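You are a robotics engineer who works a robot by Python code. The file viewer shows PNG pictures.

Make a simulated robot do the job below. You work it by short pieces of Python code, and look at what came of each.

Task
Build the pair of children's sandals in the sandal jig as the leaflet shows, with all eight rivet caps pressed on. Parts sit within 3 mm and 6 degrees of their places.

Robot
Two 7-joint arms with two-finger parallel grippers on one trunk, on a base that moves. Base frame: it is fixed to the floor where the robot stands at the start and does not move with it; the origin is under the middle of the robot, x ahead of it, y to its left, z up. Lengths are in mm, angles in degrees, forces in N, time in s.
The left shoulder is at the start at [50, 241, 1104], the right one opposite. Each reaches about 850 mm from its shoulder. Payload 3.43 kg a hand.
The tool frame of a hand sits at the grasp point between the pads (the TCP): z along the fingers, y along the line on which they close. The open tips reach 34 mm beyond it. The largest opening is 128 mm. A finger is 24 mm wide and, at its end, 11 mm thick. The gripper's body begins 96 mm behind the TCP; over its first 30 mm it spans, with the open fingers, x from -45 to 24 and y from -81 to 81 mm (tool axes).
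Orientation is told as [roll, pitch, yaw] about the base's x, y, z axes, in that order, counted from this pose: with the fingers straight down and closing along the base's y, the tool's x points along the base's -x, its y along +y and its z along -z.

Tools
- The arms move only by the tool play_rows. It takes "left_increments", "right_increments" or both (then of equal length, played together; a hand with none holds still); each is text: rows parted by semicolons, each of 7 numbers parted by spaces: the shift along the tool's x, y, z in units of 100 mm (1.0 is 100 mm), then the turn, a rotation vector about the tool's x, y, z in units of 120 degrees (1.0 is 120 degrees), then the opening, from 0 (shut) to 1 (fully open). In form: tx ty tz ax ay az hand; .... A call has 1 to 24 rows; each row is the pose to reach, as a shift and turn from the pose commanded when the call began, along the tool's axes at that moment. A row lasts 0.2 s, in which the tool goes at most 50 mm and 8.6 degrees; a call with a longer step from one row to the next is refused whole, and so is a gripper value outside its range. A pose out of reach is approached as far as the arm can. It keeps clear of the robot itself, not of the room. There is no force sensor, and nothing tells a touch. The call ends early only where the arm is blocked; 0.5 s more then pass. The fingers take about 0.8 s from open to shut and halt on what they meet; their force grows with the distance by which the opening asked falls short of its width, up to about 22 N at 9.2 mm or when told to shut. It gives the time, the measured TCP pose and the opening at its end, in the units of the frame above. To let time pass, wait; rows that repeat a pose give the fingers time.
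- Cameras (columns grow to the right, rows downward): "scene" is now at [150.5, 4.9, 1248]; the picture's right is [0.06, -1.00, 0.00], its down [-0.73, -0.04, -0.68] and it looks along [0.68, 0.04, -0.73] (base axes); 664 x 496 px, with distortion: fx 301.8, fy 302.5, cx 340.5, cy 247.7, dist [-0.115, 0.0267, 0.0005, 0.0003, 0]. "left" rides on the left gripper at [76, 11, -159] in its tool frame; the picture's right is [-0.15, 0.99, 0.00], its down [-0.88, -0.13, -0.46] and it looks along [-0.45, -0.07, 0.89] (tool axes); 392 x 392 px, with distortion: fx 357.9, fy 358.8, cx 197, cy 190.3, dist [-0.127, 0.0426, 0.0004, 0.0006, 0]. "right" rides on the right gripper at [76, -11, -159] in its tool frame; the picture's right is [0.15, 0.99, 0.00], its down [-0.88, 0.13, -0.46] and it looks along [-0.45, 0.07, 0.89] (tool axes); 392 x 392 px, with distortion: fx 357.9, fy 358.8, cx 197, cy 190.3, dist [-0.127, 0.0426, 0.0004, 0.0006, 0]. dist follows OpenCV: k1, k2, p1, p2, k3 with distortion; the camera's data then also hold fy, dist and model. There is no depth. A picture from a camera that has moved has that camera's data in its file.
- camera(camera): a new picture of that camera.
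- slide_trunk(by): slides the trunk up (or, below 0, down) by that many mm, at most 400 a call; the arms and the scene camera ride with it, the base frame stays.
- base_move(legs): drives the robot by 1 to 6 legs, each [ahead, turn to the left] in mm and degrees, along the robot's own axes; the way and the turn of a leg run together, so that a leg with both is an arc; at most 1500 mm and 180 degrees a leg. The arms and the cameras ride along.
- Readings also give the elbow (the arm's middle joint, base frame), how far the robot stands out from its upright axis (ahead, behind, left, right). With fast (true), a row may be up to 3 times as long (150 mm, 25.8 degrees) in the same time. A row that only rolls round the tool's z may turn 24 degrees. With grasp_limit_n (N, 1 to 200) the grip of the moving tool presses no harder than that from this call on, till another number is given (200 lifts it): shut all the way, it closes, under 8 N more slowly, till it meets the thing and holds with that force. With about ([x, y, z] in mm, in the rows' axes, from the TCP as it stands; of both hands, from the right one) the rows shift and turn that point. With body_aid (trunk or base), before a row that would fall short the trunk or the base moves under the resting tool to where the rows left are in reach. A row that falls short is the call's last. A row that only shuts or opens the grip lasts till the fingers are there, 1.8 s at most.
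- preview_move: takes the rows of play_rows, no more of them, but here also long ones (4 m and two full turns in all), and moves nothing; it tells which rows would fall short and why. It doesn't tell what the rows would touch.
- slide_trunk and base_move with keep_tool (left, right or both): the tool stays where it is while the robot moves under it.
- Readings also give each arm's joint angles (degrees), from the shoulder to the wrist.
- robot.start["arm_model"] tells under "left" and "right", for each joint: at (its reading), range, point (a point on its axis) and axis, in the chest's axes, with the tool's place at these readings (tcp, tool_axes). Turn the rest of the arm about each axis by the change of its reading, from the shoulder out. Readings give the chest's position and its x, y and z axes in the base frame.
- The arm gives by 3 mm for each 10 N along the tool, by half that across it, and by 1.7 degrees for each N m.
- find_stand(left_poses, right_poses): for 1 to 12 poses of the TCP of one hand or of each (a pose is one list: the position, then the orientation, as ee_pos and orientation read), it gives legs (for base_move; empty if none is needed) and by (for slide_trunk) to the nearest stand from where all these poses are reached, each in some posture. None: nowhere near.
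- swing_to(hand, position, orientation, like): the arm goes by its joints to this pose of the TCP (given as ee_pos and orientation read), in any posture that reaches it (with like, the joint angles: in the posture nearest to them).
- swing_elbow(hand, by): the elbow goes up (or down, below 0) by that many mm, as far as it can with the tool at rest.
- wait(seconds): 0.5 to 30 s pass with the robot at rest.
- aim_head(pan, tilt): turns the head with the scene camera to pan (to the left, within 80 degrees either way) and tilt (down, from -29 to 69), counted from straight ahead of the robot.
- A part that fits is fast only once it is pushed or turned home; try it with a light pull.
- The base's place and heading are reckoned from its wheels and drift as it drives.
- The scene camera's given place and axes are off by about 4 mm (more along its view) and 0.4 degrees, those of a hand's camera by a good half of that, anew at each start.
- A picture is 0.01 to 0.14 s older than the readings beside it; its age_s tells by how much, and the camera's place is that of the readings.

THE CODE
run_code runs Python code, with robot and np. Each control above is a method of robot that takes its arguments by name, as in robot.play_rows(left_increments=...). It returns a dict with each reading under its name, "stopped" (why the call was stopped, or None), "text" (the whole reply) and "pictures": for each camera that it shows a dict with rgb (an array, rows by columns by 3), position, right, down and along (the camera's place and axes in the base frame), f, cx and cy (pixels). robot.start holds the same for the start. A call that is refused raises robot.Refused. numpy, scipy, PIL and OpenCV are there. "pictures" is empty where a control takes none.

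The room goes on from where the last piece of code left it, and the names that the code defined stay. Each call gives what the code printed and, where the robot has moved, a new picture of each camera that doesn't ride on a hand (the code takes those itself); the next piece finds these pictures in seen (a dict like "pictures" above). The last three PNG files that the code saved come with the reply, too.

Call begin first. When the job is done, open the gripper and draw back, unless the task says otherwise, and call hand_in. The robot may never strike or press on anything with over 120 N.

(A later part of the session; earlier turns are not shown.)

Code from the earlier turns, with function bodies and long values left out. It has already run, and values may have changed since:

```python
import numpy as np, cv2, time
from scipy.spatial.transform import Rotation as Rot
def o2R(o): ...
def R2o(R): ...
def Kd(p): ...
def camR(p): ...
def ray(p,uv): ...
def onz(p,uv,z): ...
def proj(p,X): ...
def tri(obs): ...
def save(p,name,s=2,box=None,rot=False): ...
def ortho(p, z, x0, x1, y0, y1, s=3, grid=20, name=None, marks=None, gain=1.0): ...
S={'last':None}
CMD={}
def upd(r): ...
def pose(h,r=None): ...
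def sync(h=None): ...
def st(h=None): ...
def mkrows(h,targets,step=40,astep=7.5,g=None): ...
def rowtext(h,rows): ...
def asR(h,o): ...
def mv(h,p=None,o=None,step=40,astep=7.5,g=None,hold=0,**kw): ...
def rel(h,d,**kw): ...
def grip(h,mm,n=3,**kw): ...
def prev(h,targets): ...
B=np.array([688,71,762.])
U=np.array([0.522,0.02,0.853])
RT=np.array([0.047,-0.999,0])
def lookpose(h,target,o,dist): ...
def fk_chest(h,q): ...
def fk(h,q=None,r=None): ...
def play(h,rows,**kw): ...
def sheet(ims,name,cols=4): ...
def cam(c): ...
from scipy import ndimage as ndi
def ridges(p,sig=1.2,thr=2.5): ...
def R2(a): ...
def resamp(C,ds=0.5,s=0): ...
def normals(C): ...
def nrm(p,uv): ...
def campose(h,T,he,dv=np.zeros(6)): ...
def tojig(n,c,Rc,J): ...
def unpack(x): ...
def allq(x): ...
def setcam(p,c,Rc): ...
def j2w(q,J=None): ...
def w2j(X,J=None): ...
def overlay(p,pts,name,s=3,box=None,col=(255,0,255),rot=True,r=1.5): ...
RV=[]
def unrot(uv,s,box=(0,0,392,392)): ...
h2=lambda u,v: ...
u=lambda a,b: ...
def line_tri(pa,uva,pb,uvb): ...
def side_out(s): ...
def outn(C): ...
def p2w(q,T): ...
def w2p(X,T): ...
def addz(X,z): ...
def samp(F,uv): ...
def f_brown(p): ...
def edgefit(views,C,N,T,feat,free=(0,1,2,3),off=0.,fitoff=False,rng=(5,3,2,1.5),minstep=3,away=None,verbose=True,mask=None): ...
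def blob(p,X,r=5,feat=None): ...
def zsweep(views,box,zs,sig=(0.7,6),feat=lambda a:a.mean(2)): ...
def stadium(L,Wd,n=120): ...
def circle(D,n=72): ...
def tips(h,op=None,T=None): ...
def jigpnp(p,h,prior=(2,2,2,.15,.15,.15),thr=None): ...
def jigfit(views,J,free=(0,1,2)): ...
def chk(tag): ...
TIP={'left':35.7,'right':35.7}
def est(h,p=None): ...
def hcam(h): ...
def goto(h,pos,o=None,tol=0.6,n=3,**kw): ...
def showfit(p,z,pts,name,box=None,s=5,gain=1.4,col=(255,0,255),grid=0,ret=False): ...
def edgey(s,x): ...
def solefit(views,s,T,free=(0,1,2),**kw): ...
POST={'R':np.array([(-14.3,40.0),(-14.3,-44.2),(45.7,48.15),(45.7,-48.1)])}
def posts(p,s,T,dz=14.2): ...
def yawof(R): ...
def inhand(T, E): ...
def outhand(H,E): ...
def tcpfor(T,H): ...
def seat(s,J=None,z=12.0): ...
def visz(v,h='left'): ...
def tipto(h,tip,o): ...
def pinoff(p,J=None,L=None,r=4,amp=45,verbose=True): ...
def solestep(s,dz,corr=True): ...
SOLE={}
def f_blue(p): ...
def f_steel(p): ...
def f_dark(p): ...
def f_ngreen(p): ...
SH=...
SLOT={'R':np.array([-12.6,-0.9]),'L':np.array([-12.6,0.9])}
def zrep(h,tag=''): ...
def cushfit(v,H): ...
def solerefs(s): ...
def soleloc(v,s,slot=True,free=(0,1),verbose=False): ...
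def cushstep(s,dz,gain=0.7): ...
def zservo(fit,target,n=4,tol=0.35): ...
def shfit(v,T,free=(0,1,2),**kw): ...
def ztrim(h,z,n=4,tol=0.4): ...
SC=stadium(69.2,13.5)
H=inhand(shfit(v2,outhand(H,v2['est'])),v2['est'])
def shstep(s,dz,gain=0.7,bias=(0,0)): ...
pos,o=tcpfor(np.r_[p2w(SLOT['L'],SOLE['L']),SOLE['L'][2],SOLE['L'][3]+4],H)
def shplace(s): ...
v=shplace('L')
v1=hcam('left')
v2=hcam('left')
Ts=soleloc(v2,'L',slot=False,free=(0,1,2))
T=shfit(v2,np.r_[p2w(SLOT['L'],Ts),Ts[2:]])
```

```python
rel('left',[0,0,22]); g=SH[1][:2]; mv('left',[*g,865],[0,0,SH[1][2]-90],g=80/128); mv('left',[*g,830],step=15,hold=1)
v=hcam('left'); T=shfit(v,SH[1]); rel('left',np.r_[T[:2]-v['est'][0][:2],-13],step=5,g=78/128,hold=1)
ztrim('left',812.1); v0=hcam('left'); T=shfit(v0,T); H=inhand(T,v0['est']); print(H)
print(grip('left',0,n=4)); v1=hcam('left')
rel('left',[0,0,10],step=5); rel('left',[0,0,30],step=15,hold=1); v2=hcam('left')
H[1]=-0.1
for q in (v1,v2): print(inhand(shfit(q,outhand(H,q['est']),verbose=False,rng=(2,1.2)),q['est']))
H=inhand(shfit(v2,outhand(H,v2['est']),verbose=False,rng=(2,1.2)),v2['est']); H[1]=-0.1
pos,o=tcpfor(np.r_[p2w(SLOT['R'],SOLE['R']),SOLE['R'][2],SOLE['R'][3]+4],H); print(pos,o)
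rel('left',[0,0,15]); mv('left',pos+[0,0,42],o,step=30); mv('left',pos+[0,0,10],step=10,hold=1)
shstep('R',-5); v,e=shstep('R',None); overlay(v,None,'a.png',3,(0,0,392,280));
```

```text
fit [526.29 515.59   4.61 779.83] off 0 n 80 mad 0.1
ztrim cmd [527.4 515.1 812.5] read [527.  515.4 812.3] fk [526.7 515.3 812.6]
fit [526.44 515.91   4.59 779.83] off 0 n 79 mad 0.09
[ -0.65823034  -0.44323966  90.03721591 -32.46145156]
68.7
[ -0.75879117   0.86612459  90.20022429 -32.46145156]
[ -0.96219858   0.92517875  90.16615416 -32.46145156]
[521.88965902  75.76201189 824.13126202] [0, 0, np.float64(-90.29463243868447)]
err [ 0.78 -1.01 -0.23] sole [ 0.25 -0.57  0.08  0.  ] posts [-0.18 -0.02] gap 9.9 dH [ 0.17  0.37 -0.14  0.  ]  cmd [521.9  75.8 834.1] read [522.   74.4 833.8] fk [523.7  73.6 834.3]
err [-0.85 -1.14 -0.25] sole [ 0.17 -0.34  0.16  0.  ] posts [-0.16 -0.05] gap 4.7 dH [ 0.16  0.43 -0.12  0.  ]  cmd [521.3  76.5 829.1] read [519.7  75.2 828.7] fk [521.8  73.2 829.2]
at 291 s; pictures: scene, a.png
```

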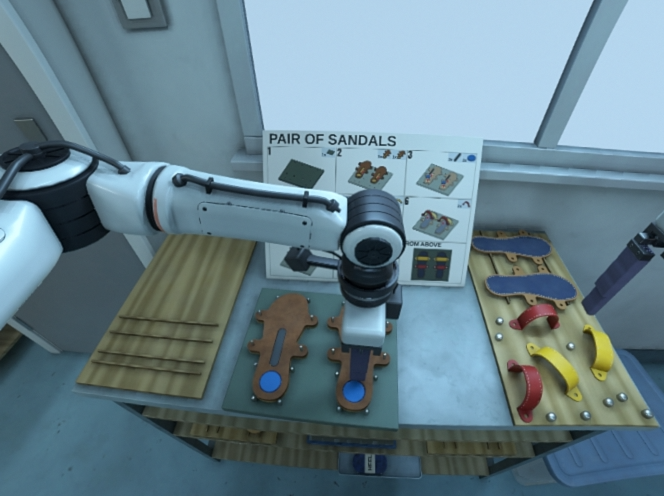

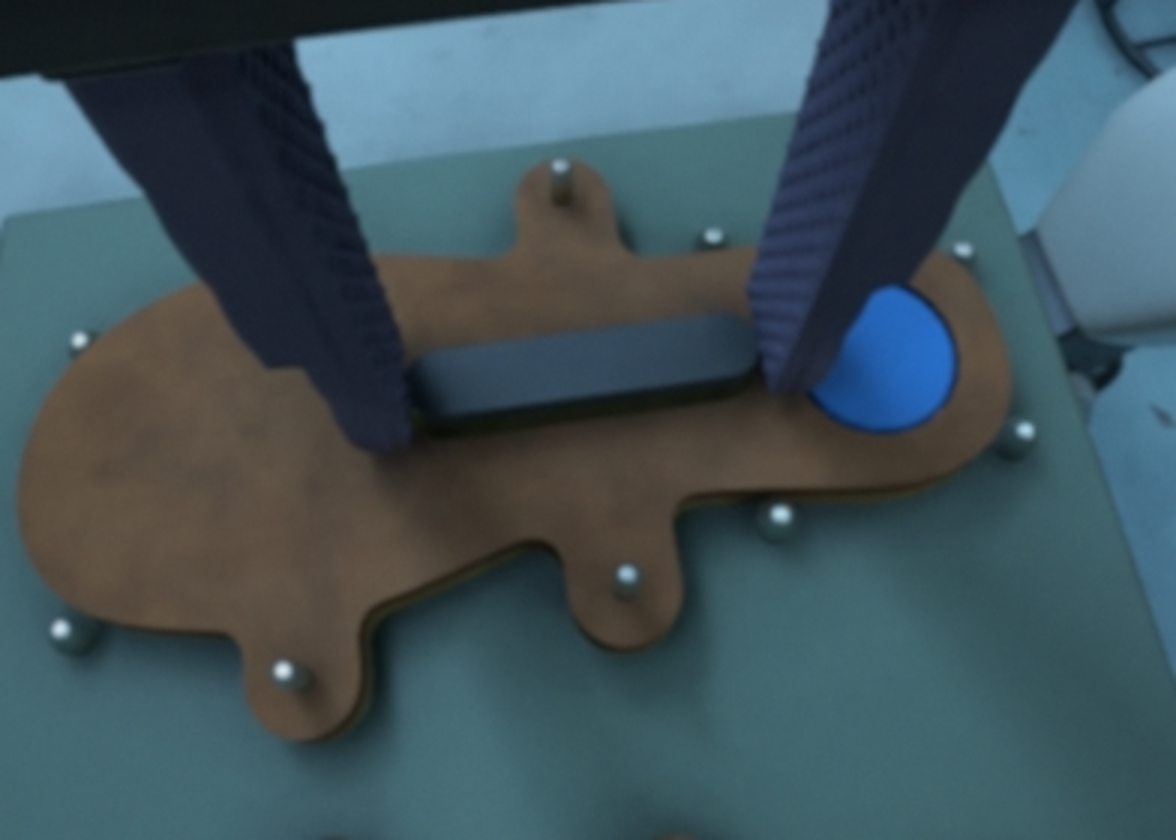

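```python
v=shplace('R'); v,e=shstep('R',None)
if np.linalg.norm(e[:2])<0.8:
    rel('left',[-e[0]*.5,-e[1]*.5,0.6],hold=1); grip('left',78,n=3); v1=hcam('left'); rel('left',[0,0,22],step=10,hold=1); v2=hcam('left')
    Ts=soleloc(v2,'R',slot=False,free=(0,1,2)); T=shfit(v2,np.r_[p2w(SLOT['R'],Ts),Ts[2:]]); print(w2p(T,Ts)-SLOT['R'],T[2]-Ts[2])
    sheet([overlay(q,None,None,4,(90,70,310,210)) for q in (v,v1,v2)],'a.png',2)
else: overlay(v,None,'a.png',5,(90,70,310,210));
```

```text
err [-0.85 -1.14 -0.25] sole [ 0.17 -0.34  0.16  0.  ] posts [-0.16 -0.04] gap 4.7 dH [ 0.17  0.35 -0.08  0.  ]  cmd [521.3  76.5 829.1] read [519.7  75.2 828.7] fk [521.8  73.2 829.2]
err [0.69 0.41 0.23] sole [ 0.3  -0.33  0.13  0.  ] posts [-0.21 -0.07] gap 2.3 dH [ 0.17  0.99 -0.01  0.  ]  cmd [521.9  77.3 826.1] read [522.2  75.4 826.7] fk [523.5  75.7 826.6]
err [-0.38  0.27  0.21] sole [ 0.54 -0.16  0.11  0.  ] posts [-0.15 -0.03] gap 2.3 dH [ 0.13  0.39 -0.14  0.  ]  cmd [521.5  77.  826.1] read [522.5  76.1 826.8] fk [522.4  75.5 826.6]
err [-0.3   0.29  0.2 ] sole [ 0.27 -0.2   0.08  0.  ] posts [-0.13 -0.02] gap 2.2 dH [ 0.16  0.89 -0.03  0.  ]  cmd [521.7  76.9 826.1] read [522.5  76.1 826.8] fk [521.9  75.5 826.1]
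err [-0.27  0.36 -0.29] sole [ 0.49 -0.57  0.11  0.  ] posts [-0.16 -0.01] gap 2.2 dH [ 0.14  0.45 -0.1   0.  ]  cmd [521.9  76.7 826.1] read [522.6  76.1 826.8] fk [522.   75.  826.6]
err [-0.32  0.33 -0.28] sole [ 0.56 -0.56  0.16  0.  ] posts [-0.2  -0.03] gap 2.2 dH [ 0.15  0.6  -0.17  0.  ]  cmd [522.1  76.5 826.1] read [522.6  76.1 826.7] fk [522.   75.  826.6]
err [-0.28  0.4   0.25] sole [ 0.81 -0.49  0.06  0.  ] posts [-0.14  0.02] gap 2.3 dH [ 0.18  0.19 -0.16  0.  ]  cmd [522.3  76.3 826.1] read [522.6  76.1 826.7] fk [522.6  75.1 826.6]
err [ 0.25 -1.08  0.25] sole [ 0.49 -0.14  0.01  0.  ] posts [-0.22 -0.19] gap 0.3 dH [ 0.12  0.78 -0.02  0.  ]  cmd [522.4  76.  824.4] read [522.5  73.8 824.2] fk [522.9  74.1 824.8]
err [ 0.09 -0.91  0.2 ] sole [ 0.55 -0.06  0.01  0.  ] posts [-0.18 -0.11] gap -0.6 dH [ 0.1   0.18 -0.3   0.  ]  cmd [522.4  76.  822.7] read [521.9  75.7 824.7] fk [523.   74.3 823.9]
err [ 0.08 -0.9   0.2 ] sole [ 0.55 -0.08  0.01  0.  ] posts [-0.19 -0.1 ] gap -0.6 dH [ 0.13  1.06 -0.02  0.  ]  cmd [522.4  76.  822.7] read [521.9  75.7 824.7] fk [523.   74.3 823.9]
at 296 s; pictures: scene, a.png
```

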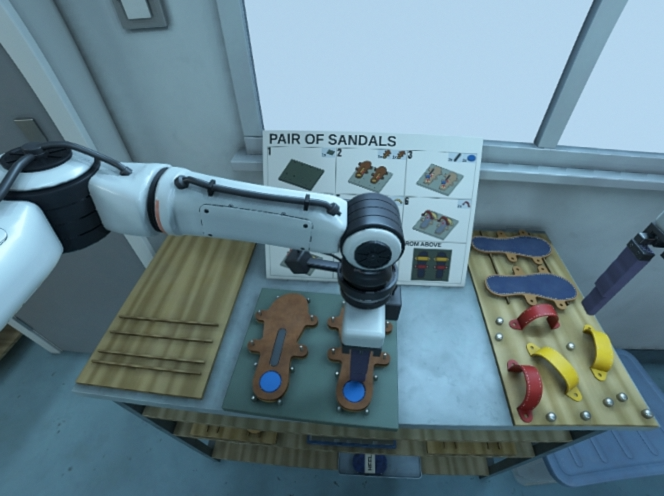

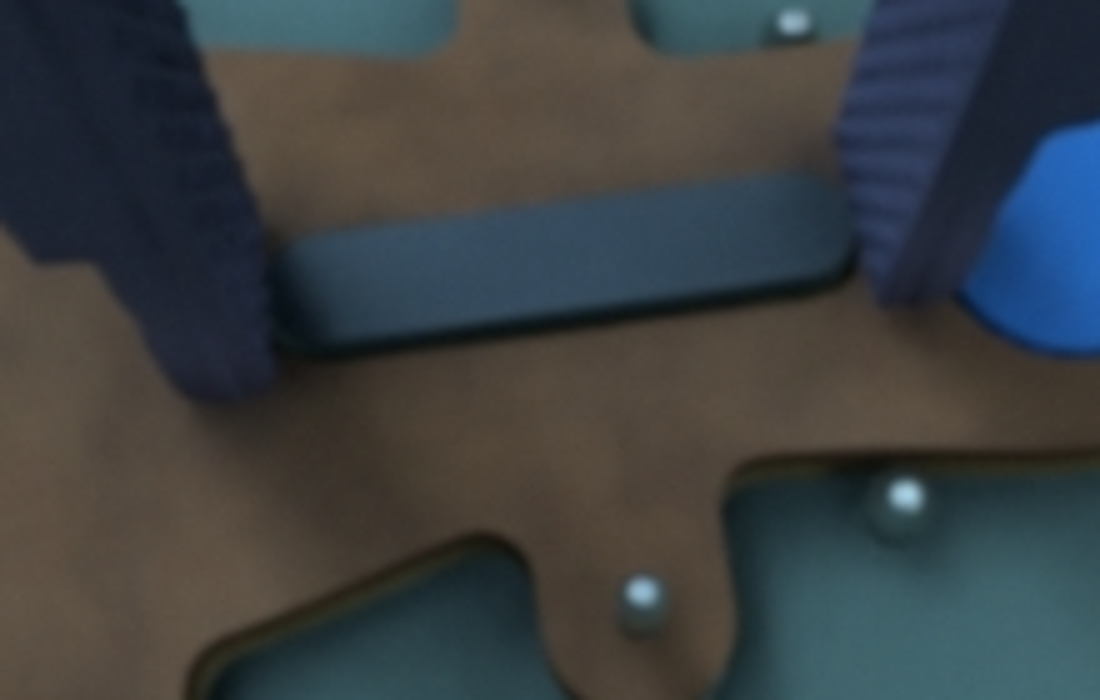

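```python
rel('left',[0,0.8,1.5],hold=1); v,e=shstep('R',None)
for i in range(3):
    if np.linalg.norm(e[:2])<0.6: break
    rel('left',[-e[0]*.7,-e[1]*.7,0],hold=1); v,e=shstep('R',None)
if np.linalg.norm(e[:2])<0.6:
    grip('left',78,n=3); v1=hcam('left'); rel('left',[0,0,22],step=10,hold=1); v2=hcam('left')
    Ts=soleloc(v2,'R',slot=False,free=(0,1,2)); T=shfit(v2,np.r_[p2w(SLOT['R'],Ts),Ts[2:]]); print(w2p(T,Ts)-SLOT['R'],T[2]-Ts[2])
    sheet([overlay(q,None,None,4,(90,70,310,210)) for q in (v,v1,v2)],'a.png',2)
else: overlay(v,None,'a.png',5,(90,70,310,210));
```

```text
err [0.56 0.2  0.21] sole [ 0.12 -0.85 -0.03  0.  ] posts [-0.15 -0.01] gap 0.0 dH [ 0.15  0.67 -0.07  0.  ]  cmd [522.4  76.8 824.2] read [521.3  75.  824.9] fk [523.5  74.4 824.3]
fit [522.58  75.56  -0.25 787.67] off 0 n 80 mad 0.1
[ 0.0184874  -0.62572755] -0.2460919453391129
at 298 s; pictures: scene, a.png
```

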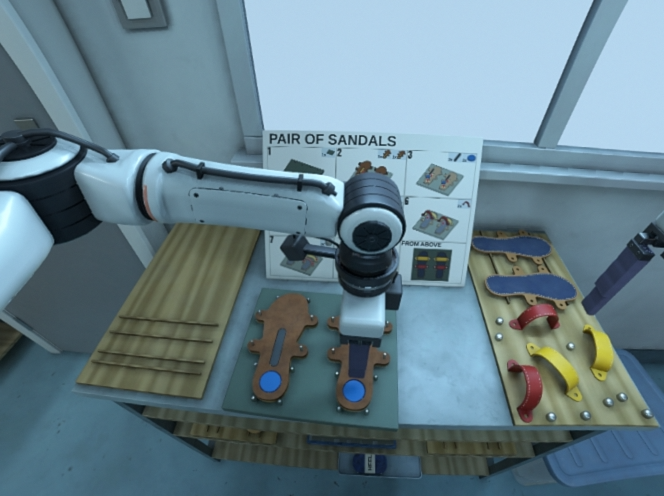

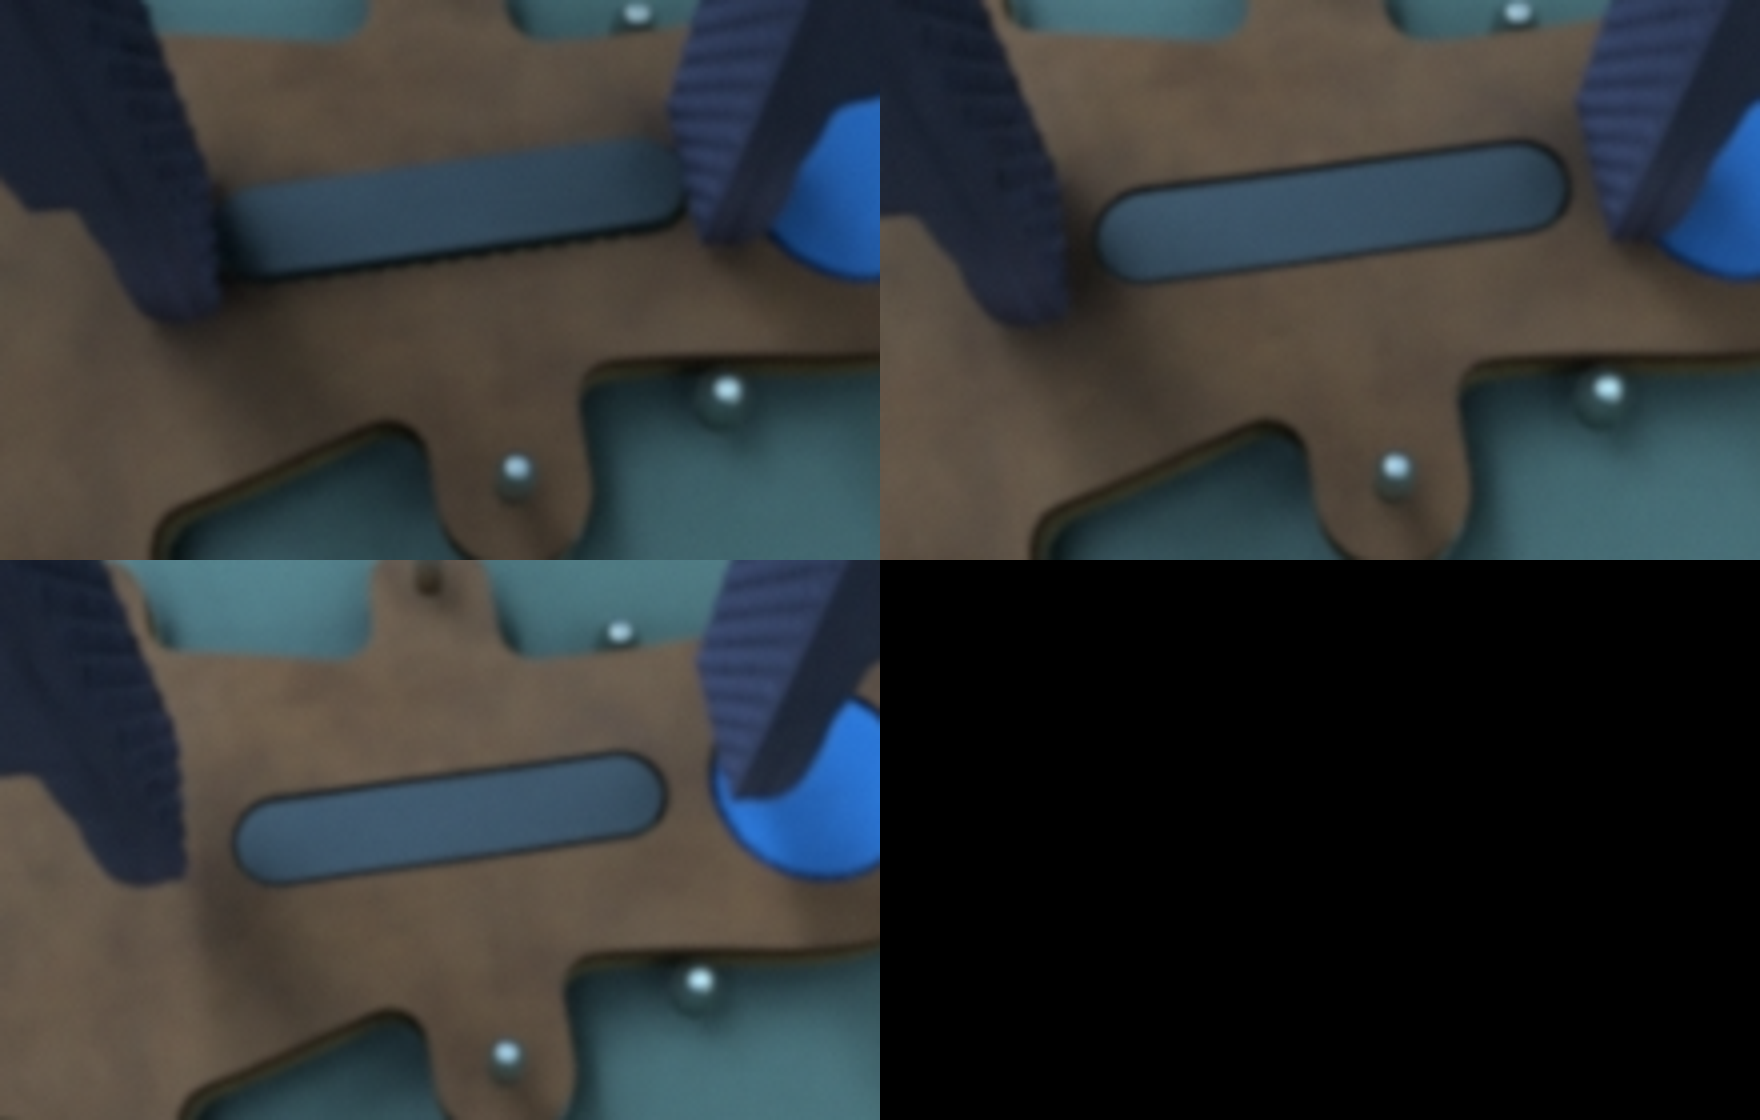

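```python
def ori(yaw,pitch,roll=0): return Rot.from_euler('z',yaw,degrees=True).as_matrix()@o2R([roll,pitch,0])
rel('left',[0,0,30]); mv('left',[520,300,880],ori(-90,-20),g=1.0)
print(prev('left',[([520,300,840],ori(-90,-48))]))
mv('left',[520,300,840],ori(-90,-48),hold=2); SIDE=hcam('left'); save(SIDE,'a.png',4,box=(0,0,392,280),rot=True)
mv('left',[540,280,930],[0,-20,0]); o=[0,-30,0]; t=lookpose('left',B+U*105+RT*-125,o,270); print(t,prev('left',[(t,o)]))
mv('left',t,o,hold=2); save(hcam('left'),'b.png',4,box=(0,0,392,280),rot=True)
mv('left',[520,330,950],[0,0,0]);
```

```text
every row is in reach
[660.04536445 203.79524522 904.31654871] every row is in reach
at 308 s; pictures: scene, a.png, b.png
```

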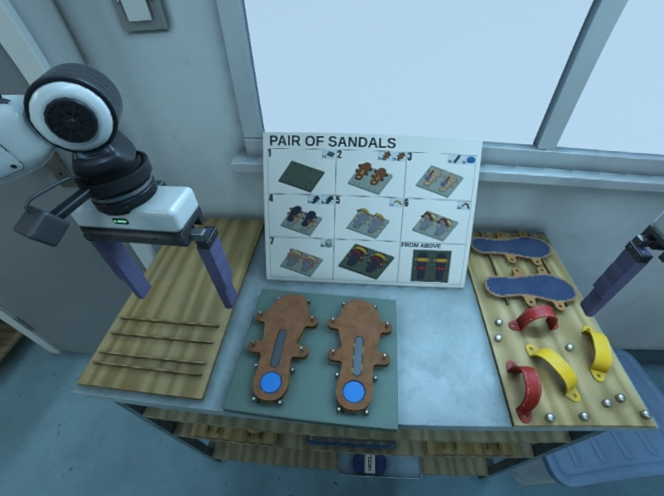

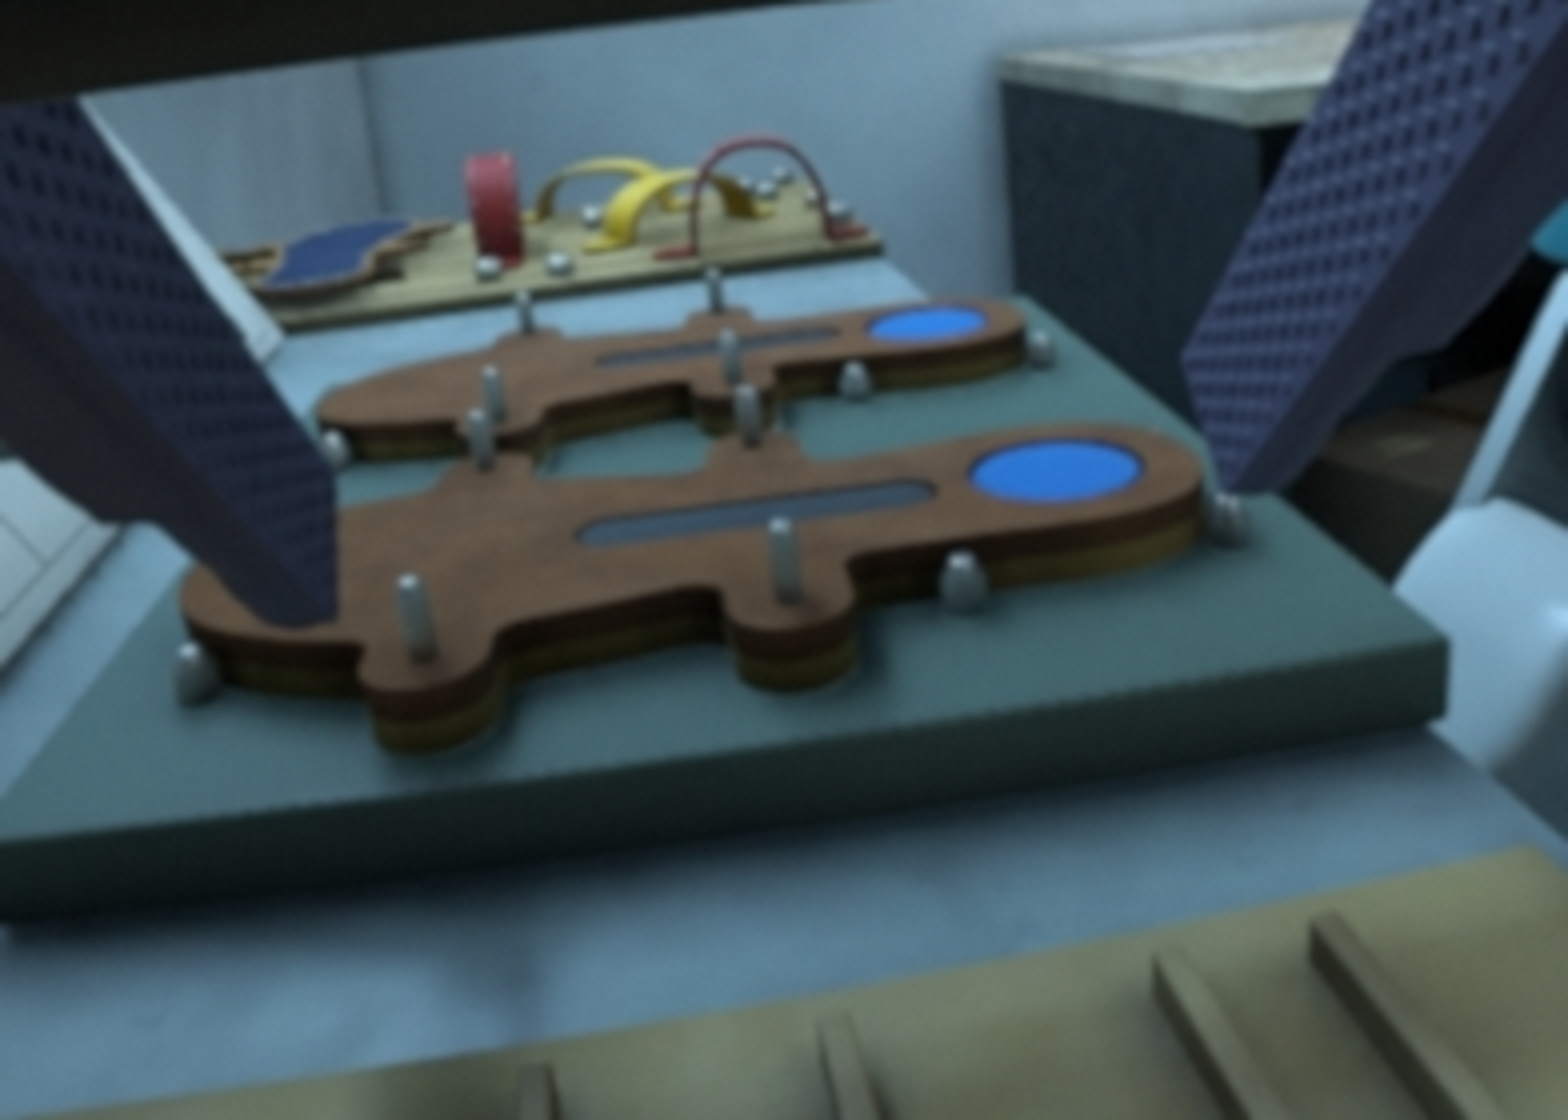

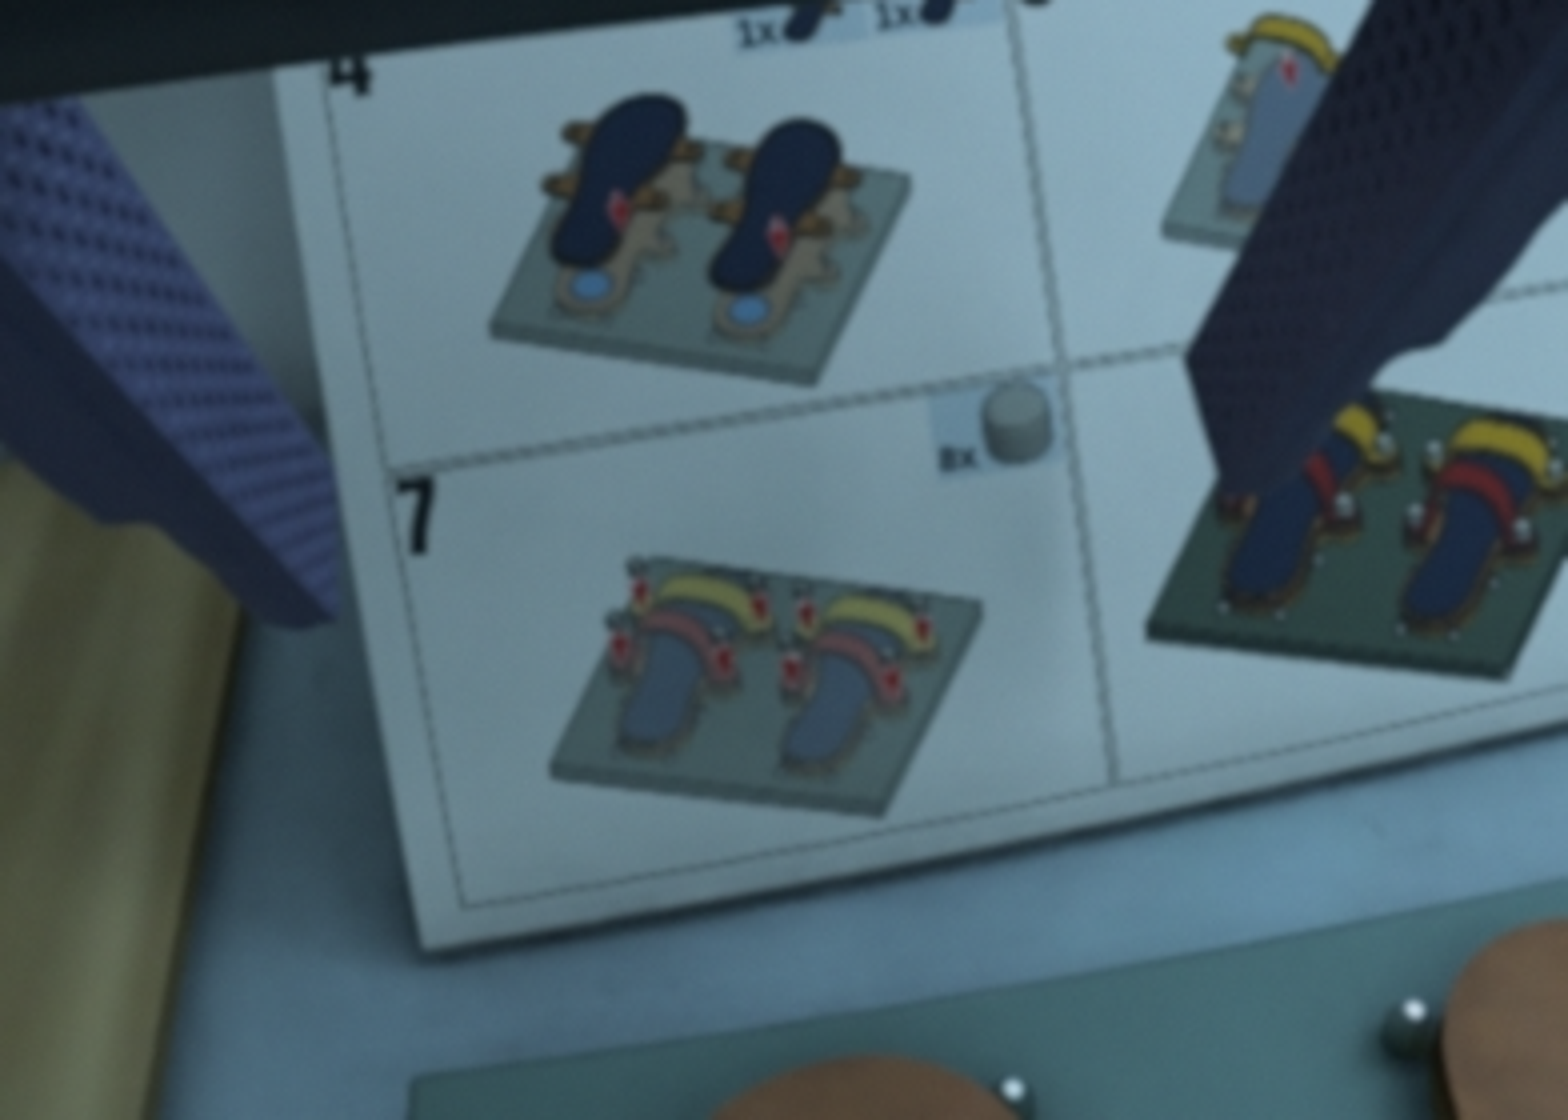

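```python
st(); print(S['last']['chest position'],S['last']['trunk travel left (down, up)'],S['last']['robot x, y, heading'])
for pos,o in [([549.5,211,825],[0,0,0]),([580,211,850],[0,0,-90]),([520,213,860],[0,0,-90]),([580,259,830],[0,0,-90]),([520,255,830],[0,0,-90]),([710,-295,812],[0,0,-88]),([778,-263,812],[0,-10,2]),([458,-396,803],[0,0,-90])]:
    print(pos,o,prev('right',[(np.array(pos)+[0,0,60],o),(pos,o)])[:260])
```

```text
left t 307.7 [521.3, 330.5, 950.3] [-0.1, 0.0, 0.0] open 128.0 err [1.3 0.5 0.3] [-0.1 -0.  -0. ] J [88.2, 56.3, -75.7, 117.5, 95.1, -101.6, 58.6]
right t 307.7 [560.8, -329.6, 938.3] [0.1, -0.1, 0.2] open 128.0 err [ 0.8  0.4 -1.7] [ 0.1 -0.1  0.2] J [119.2, 78.1, -113.9, 106.3, -83.0, 92.8, -150.0]
[138.5, 70.8, 1123.0] [-295.0, 106.0] [135.4, 68.6, 3.0]
[549.5, 211, 825] [0, 0, 0] every row is in reach
[580, 211, 850] [0, 0, -90] every row is in reach
[520, 213, 860] [0, 0, -90] right hand would fall short: row 2 (row 2: the arm would meet the other arm; short by 6.0 mm and 0.0 degrees; the last pose is in reach with the trunk moved by -50.0 mm; with body_aid the robot looks for a place from which the rows are in reach)
[580, 259, 830] [0, 0, -90] right hand would fall short: row 1, 2 (row 1: the arm would meet the robot's body; short by 23.0 mm and 4.0 degrees; no clear posture reaches the last pose from here; it does with the tool turned by [15.0, 0.0, 0.0] degrees about the base axes; with body_aid t
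[520, 255, 830] [0, 0, -90] right hand would fall short: row 1, 2 (row 1: the arm would meet the other arm; short by 30.0 mm and 4.0 degrees; the last pose is in reach with the trunk moved by -100.0 mm; with body_aid the robot looks for a place from which the rows are in reach)
[710, -295, 812] [0, 0, -88] every row is in reach
[778, -263, 812] [0, -10, 2] every row is in reach
[458, -396, 803] [0, 0, -90] every row is in reach
at 308 s; pictures: scene
```

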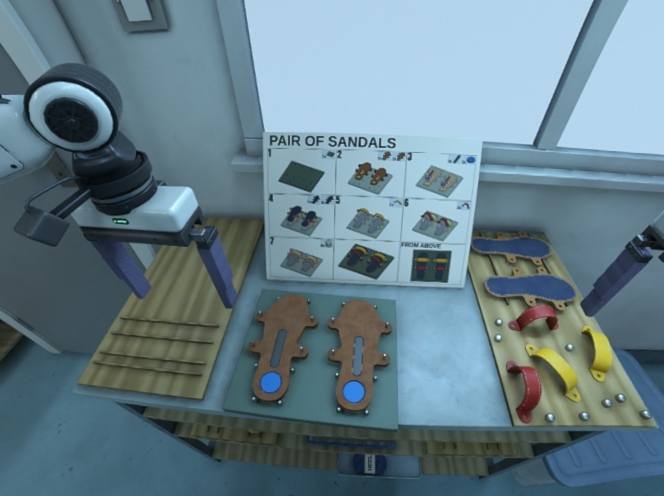

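```python
mv('left',[450,560,1000],[0,0,0])
JR=[]
mv('right',[540,-100,930],[0,0,0])
for pos,o in [([510,120,900],[0,0,0]),([540,140,900],[0,0,-80]),([530,78,860],[0,0,0])]:
    mv('right',pos,o,hold=2); JR.append(hcam('right'))
for v in JR:
    print('pins',pinoff(v,verbose=False).round(2))
    for s in 'RL':
        T=solefit([v],s,SOLE[s],free=(0,1,2,3),verbose=False); print(s,(T-SOLE[s]).round(2), np.nanmedian(posts(v,s,T)-p2w(POST[s],T),0).round(2))
SOLER={s:solefit(JR,s,SOLE[s],free=(0,1,2,3)) for s in 'RL'}
mv('right',[590,78,840],g=20/128,step=20,hold=2)
for z in (828,826,824.5,823,821.5,820):
    mv('right',[590,78,z],step=5,hold=1); v=hcam('right'); T=solefit([v],'R',SOLER['R'],free=(0,1,2,3),verbose=False); zrep('right',inhand(T,v['est']).round(2))
mv('right',[590,78,870],step=15); overlay(v,addz(p2w(solerefs('R')[0][::2],T),T[3]),'a.png',3,(0,0,392,280));
```

```text
pins [ 0.08 -0.28]
R [ 0.53 -0.14  0.01 -0.13] [-0.47 -0.39]
L [ 0.12 -0.42 -0.06  0.1 ] [-0.55 -0.4 ]
pins [-0.07 -0.25]
R [ 0.64 -0.76  0.13 -0.74] [-0.32 -0.93]
L [-0.   -0.29  0.05 -0.75] [-0.24 -0.14]
pins [ 0.17 -0.68]
R [ 0.26 -0.78  0.01  0.38] [-0.59 -0.3 ]
L [ 0.14 -0.66 -0.25  0.54] [-0.72 -0.9 ]
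fit [535.    77.11  -0.09 787.35] off 1.3 n 843 mad 0.2
fit [534.04 210.9   -0.02 787.68] off 1.3 n 484 mad 0.2
[-55.03  -1.3   -0.26 -41.1 ] cmd [590.  78. 828.] read [589.   77.9 827.7] fk [589.   77.5 828.1]
[-55.13  -1.23  -0.27 -38.87] cmd [590.  78. 826.] read [589.3  78.6 824.6] fk [589.5  77.4 826.2]
[-55.26  -1.19  -0.27 -37.74] cmd [590.   78.  824.5] read [589.9  79.1 824.8] fk [589.2  77.5 824.4]
[-55.17  -1.27  -0.27 -37.42] cmd [590.  78. 823.] read [589.9  79.1 824.3] fk [589.4  77.5 824.5]
[-55.12  -1.4   -0.26 -37.37] cmd [590.   78.  821.5] read [589.8  79.3 824.3] fk [588.7  78.5 824.7]
[-55.12  -1.41  -0.27 -37.37] cmd [590.  78. 820.] read [589.7  79.3 824.3] fk [588.3  78.6 824.6]
at 325 s; pictures: scene, a.png
```

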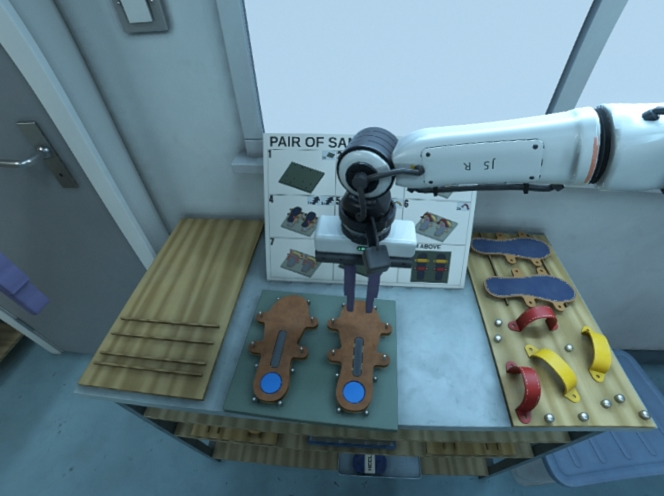

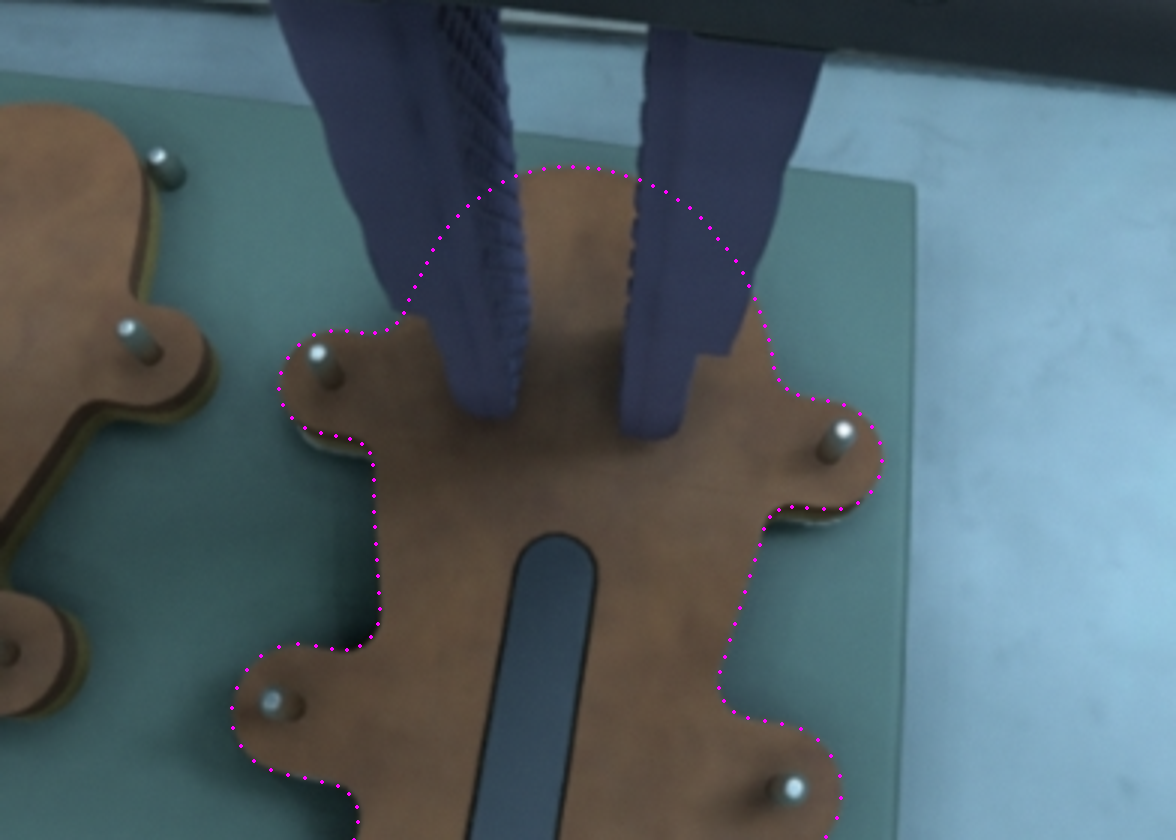

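```python
TIP['right']=37.0
FV=[]
mv('right',[600,-150,920],[0,0,0],g=1.0)
for pos,o in [([660,-290,900],[0,0,0]),([690,-295,890],[0,0,-45]),([705,-297,880],[0,0,-88])]:
    mv('right',pos,o,hold=2); FV.append(hcam('right'))
def darkblob(p,X,r=6,R=5.0):
    g=ndi.gaussian_filter(p['rgb'][...,0].astype(float),0.6); uv=proj(p,X); u0,v0=np.round(uv).astype(int); k_=int(R+3)
    if min(u0,v0)<r+k_+1 or max(u0,v0)>390-r-k_: return None,0
    gs=ndi.gaussian_filter(g,2.0); w=gs[v0-r:v0+r+1,u0-r:u0+r+1]; k=np.unravel_index(w.argmin(),w.shape); c=np.array([u0-r+k[1],v0-r+k[0]],float)
    for it in range(2):
        u1,v1=np.round(c).astype(int); w=g[v1-k_:v1+k_+1,u1-k_:u1+k_+1]; yy,xx=np.mgrid[-k_:k_+1,-k_:k_+1]; rr=np.hypot(xx,yy)
        hi=np.median(w[(rr>k_-1.5)&(rr<k_+.5)]); lo=w[rr<R].min(); m=np.clip((hi-w)/(hi-lo+1e-6)*2.5-0.75,0,1)*(rr<k_)
        if m.sum()<1: return None,0
        c=np.array([u1+(m*xx).sum()/m.sum(),v1+(m*yy).sum()/m.sum()])
    return c,hi-lo
HO=[]
for X in [(752,-265,779),(759,-326,779),(667,-269,779),(662,-330,779)]:
    obs=[(p,darkblob(p,X,8)) for p in FV+[RV[2],RV[3]]]; obs=[(p,b[0]) for p,b in obs if b[1]>40]
    Y,e=tri(obs); print(Y.round(2),e); HO.append(Y)
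HO=np.array(HO)
def rigid(Q,Wp):
    ok=np.isfinite(Wp).all(1); Q=Q[ok]; Wp=Wp[ok]; a=Q-Q.mean(0); b=Wp-Wp.mean(0)
    th=np.degrees(np.arctan2((a[:,0]*b[:,1]-a[:,1]*b[:,0]).sum(),(a*b).sum())); t=Wp.mean(0)-R2(th)@Q.mean(0)
    return np.r_[t,th],(Wp-Q@R2(th).T-t).round(2)
for s in 'RL':
    idx=[0,2,1,3] if s=='R' else [2,0,3,1]
    print(s,rigid(POST[s],HO[idx,:2]))
sheet([ortho(p,HO[:,2].mean(),640,780,-395,-170,s=3.5) for p in FV],'a.png',2)
```

```text
[ 750.38 -263.13  776.56] [1.89, 1.34, 1.54, 3.48, 1.59]
[ 757.47 -323.38  775.86] [1.91, 1.23, 1.34, 3.3, 1.51]
[ 666.14 -266.44  776.57] [1.68, 1.09, 1.01, 3.68]
[ 660.86 -327.22  775.88] [1.62, 1.01, 0.91, 3.49]
R (array([ 709.42008895, -279.32323864,  -88.79199548]), array([[ 1.27,  1.06],
       [ 1.22, -0.48],
       [-1.05,  0.62],
       [-1.44, -1.19]]))
L (array([ 707.0052296 , -279.40042108,  -87.54673667]), array([[-0.28,  0.39],
       [-0.17,  0.09],
       [ 0.  , -0.1 ],
       [ 0.45, -0.38]]))
at 332 s; pictures: scene, a.png
```

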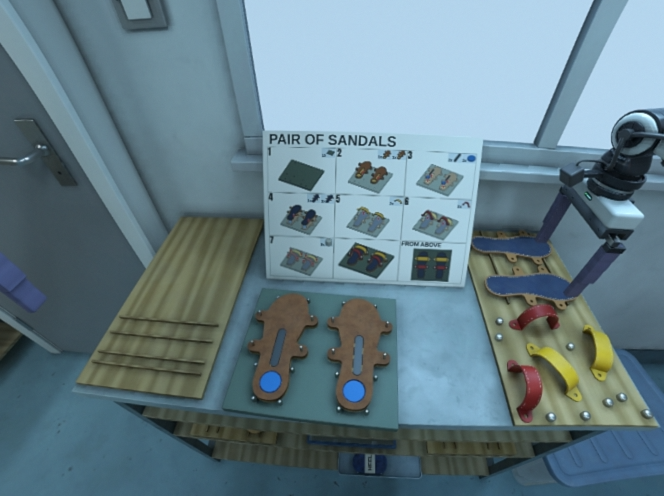

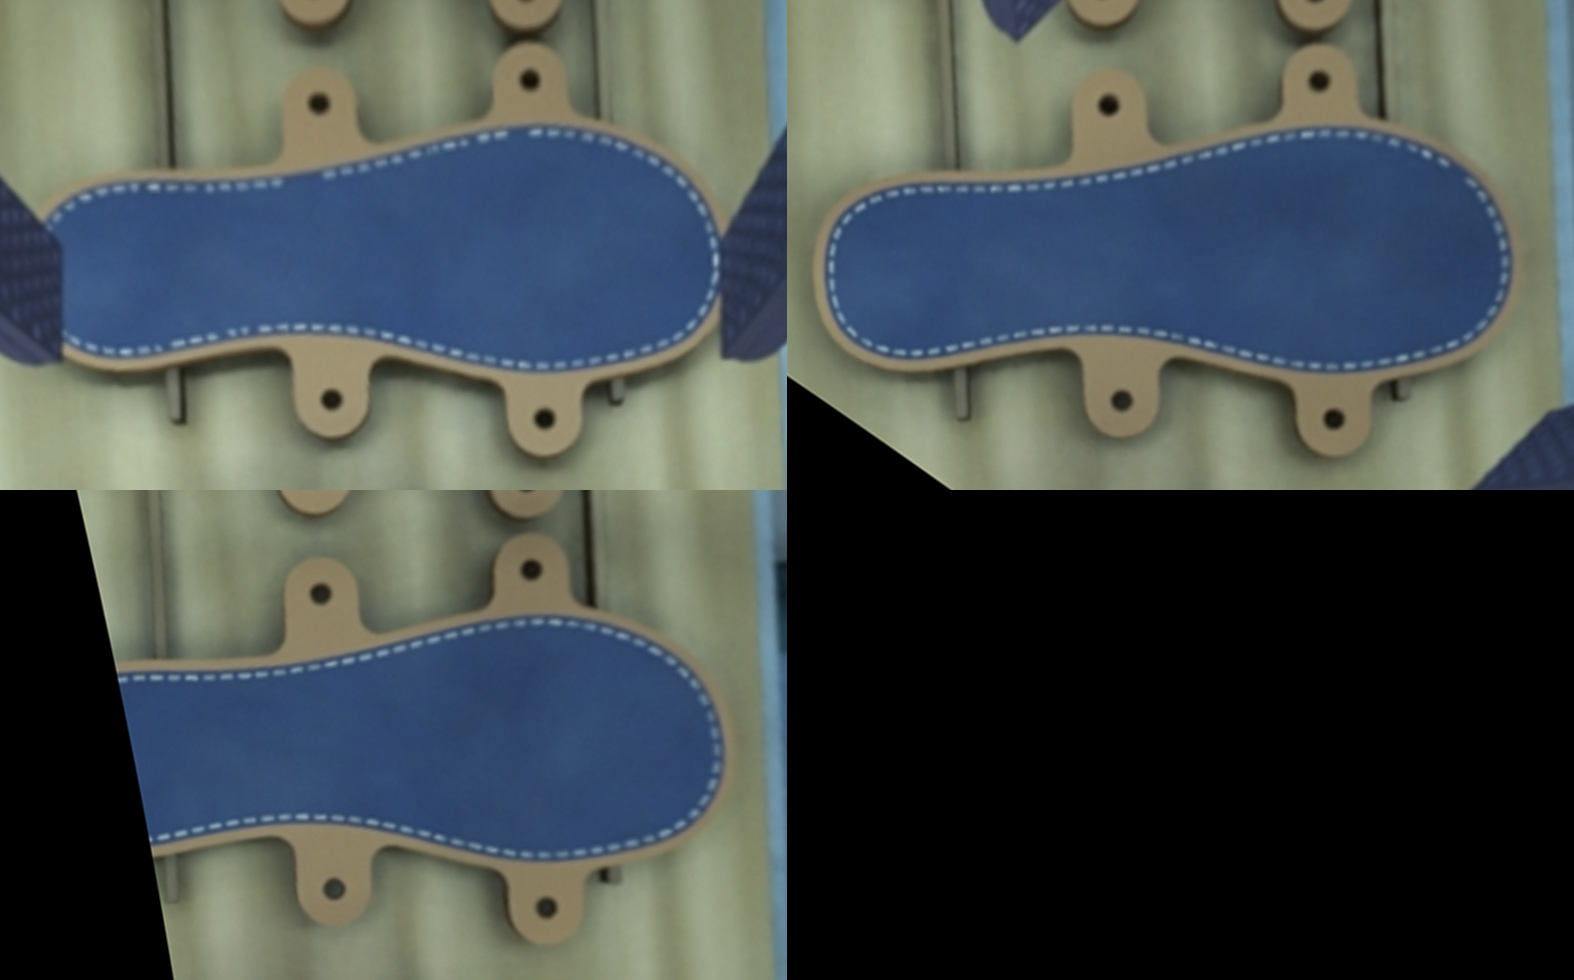

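```python
HO2=[]
for X in HO:
    obs=[(p,darkblob(p,X,6)[0]) for p in FV]; Y,e=tri(obs); print(Y.round(2),e); HO2.append(Y)
HO2=np.array(HO2); T3,res_=rigid(POST['L'],HO2[[2,0,3,1],:2]); print(T3,res_)
def f_tan(p):
    a=p['rgb'].astype(float); return ndi.gaussian_filter((a[...,0]-a[...,1]),0.7)
TF=edgefit(FV,side_out('L')[::3],outn(side_out('L'))[::3],np.r_[T3,779],f_tan,fitoff=True,away=-0.05,rng=(3,2,1.5)); print(w2p(HO2,TF).round(2))
print(prev('right',[([640,-280,880],ori(0,-35))]))
mv('right',[680,-270,900],ori(-40,-10)); mv('right',[660,-250,870],ori(0,-35),hold=2); FS=hcam('right')
C=side_out('L')[::6]+outn(side_out('L'))[::6]*0.8
overlay(FS,np.r_[addz(p2w(C,TF),TF[3]),addz(p2w(C,TF),TF[3]-4)],'a.png',4,(0,0,392,280),r=1);
```

```text
[ 749.91 -261.58  776.79] [0.3, 0.46, 0.26]
[ 756.83 -321.7   776.55] [0.27, 0.4, 0.24]
[ 665.64 -265.29  776.8 ] [0.43, 0.42, 0.36]
[ 660.34 -325.98  776.37] [0.37, 0.32, 0.31]
[ 706.42695387 -278.00156045  -87.38699057] [[-0.18  0.25]
 [-0.02  0.12]
 [-0.07 -0.13]
 [ 0.27 -0.24]]
fit [ 706.51 -278.45  -87.41  777.55] off 1.19 n 771 mad 0.2
[[-14.89  44.12]
 [ 45.47  48.32]
 [-14.99 -40.23]
 [ 45.39 -48.27]]
every row is in reach
at 336 s; pictures: scene, a.png
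```

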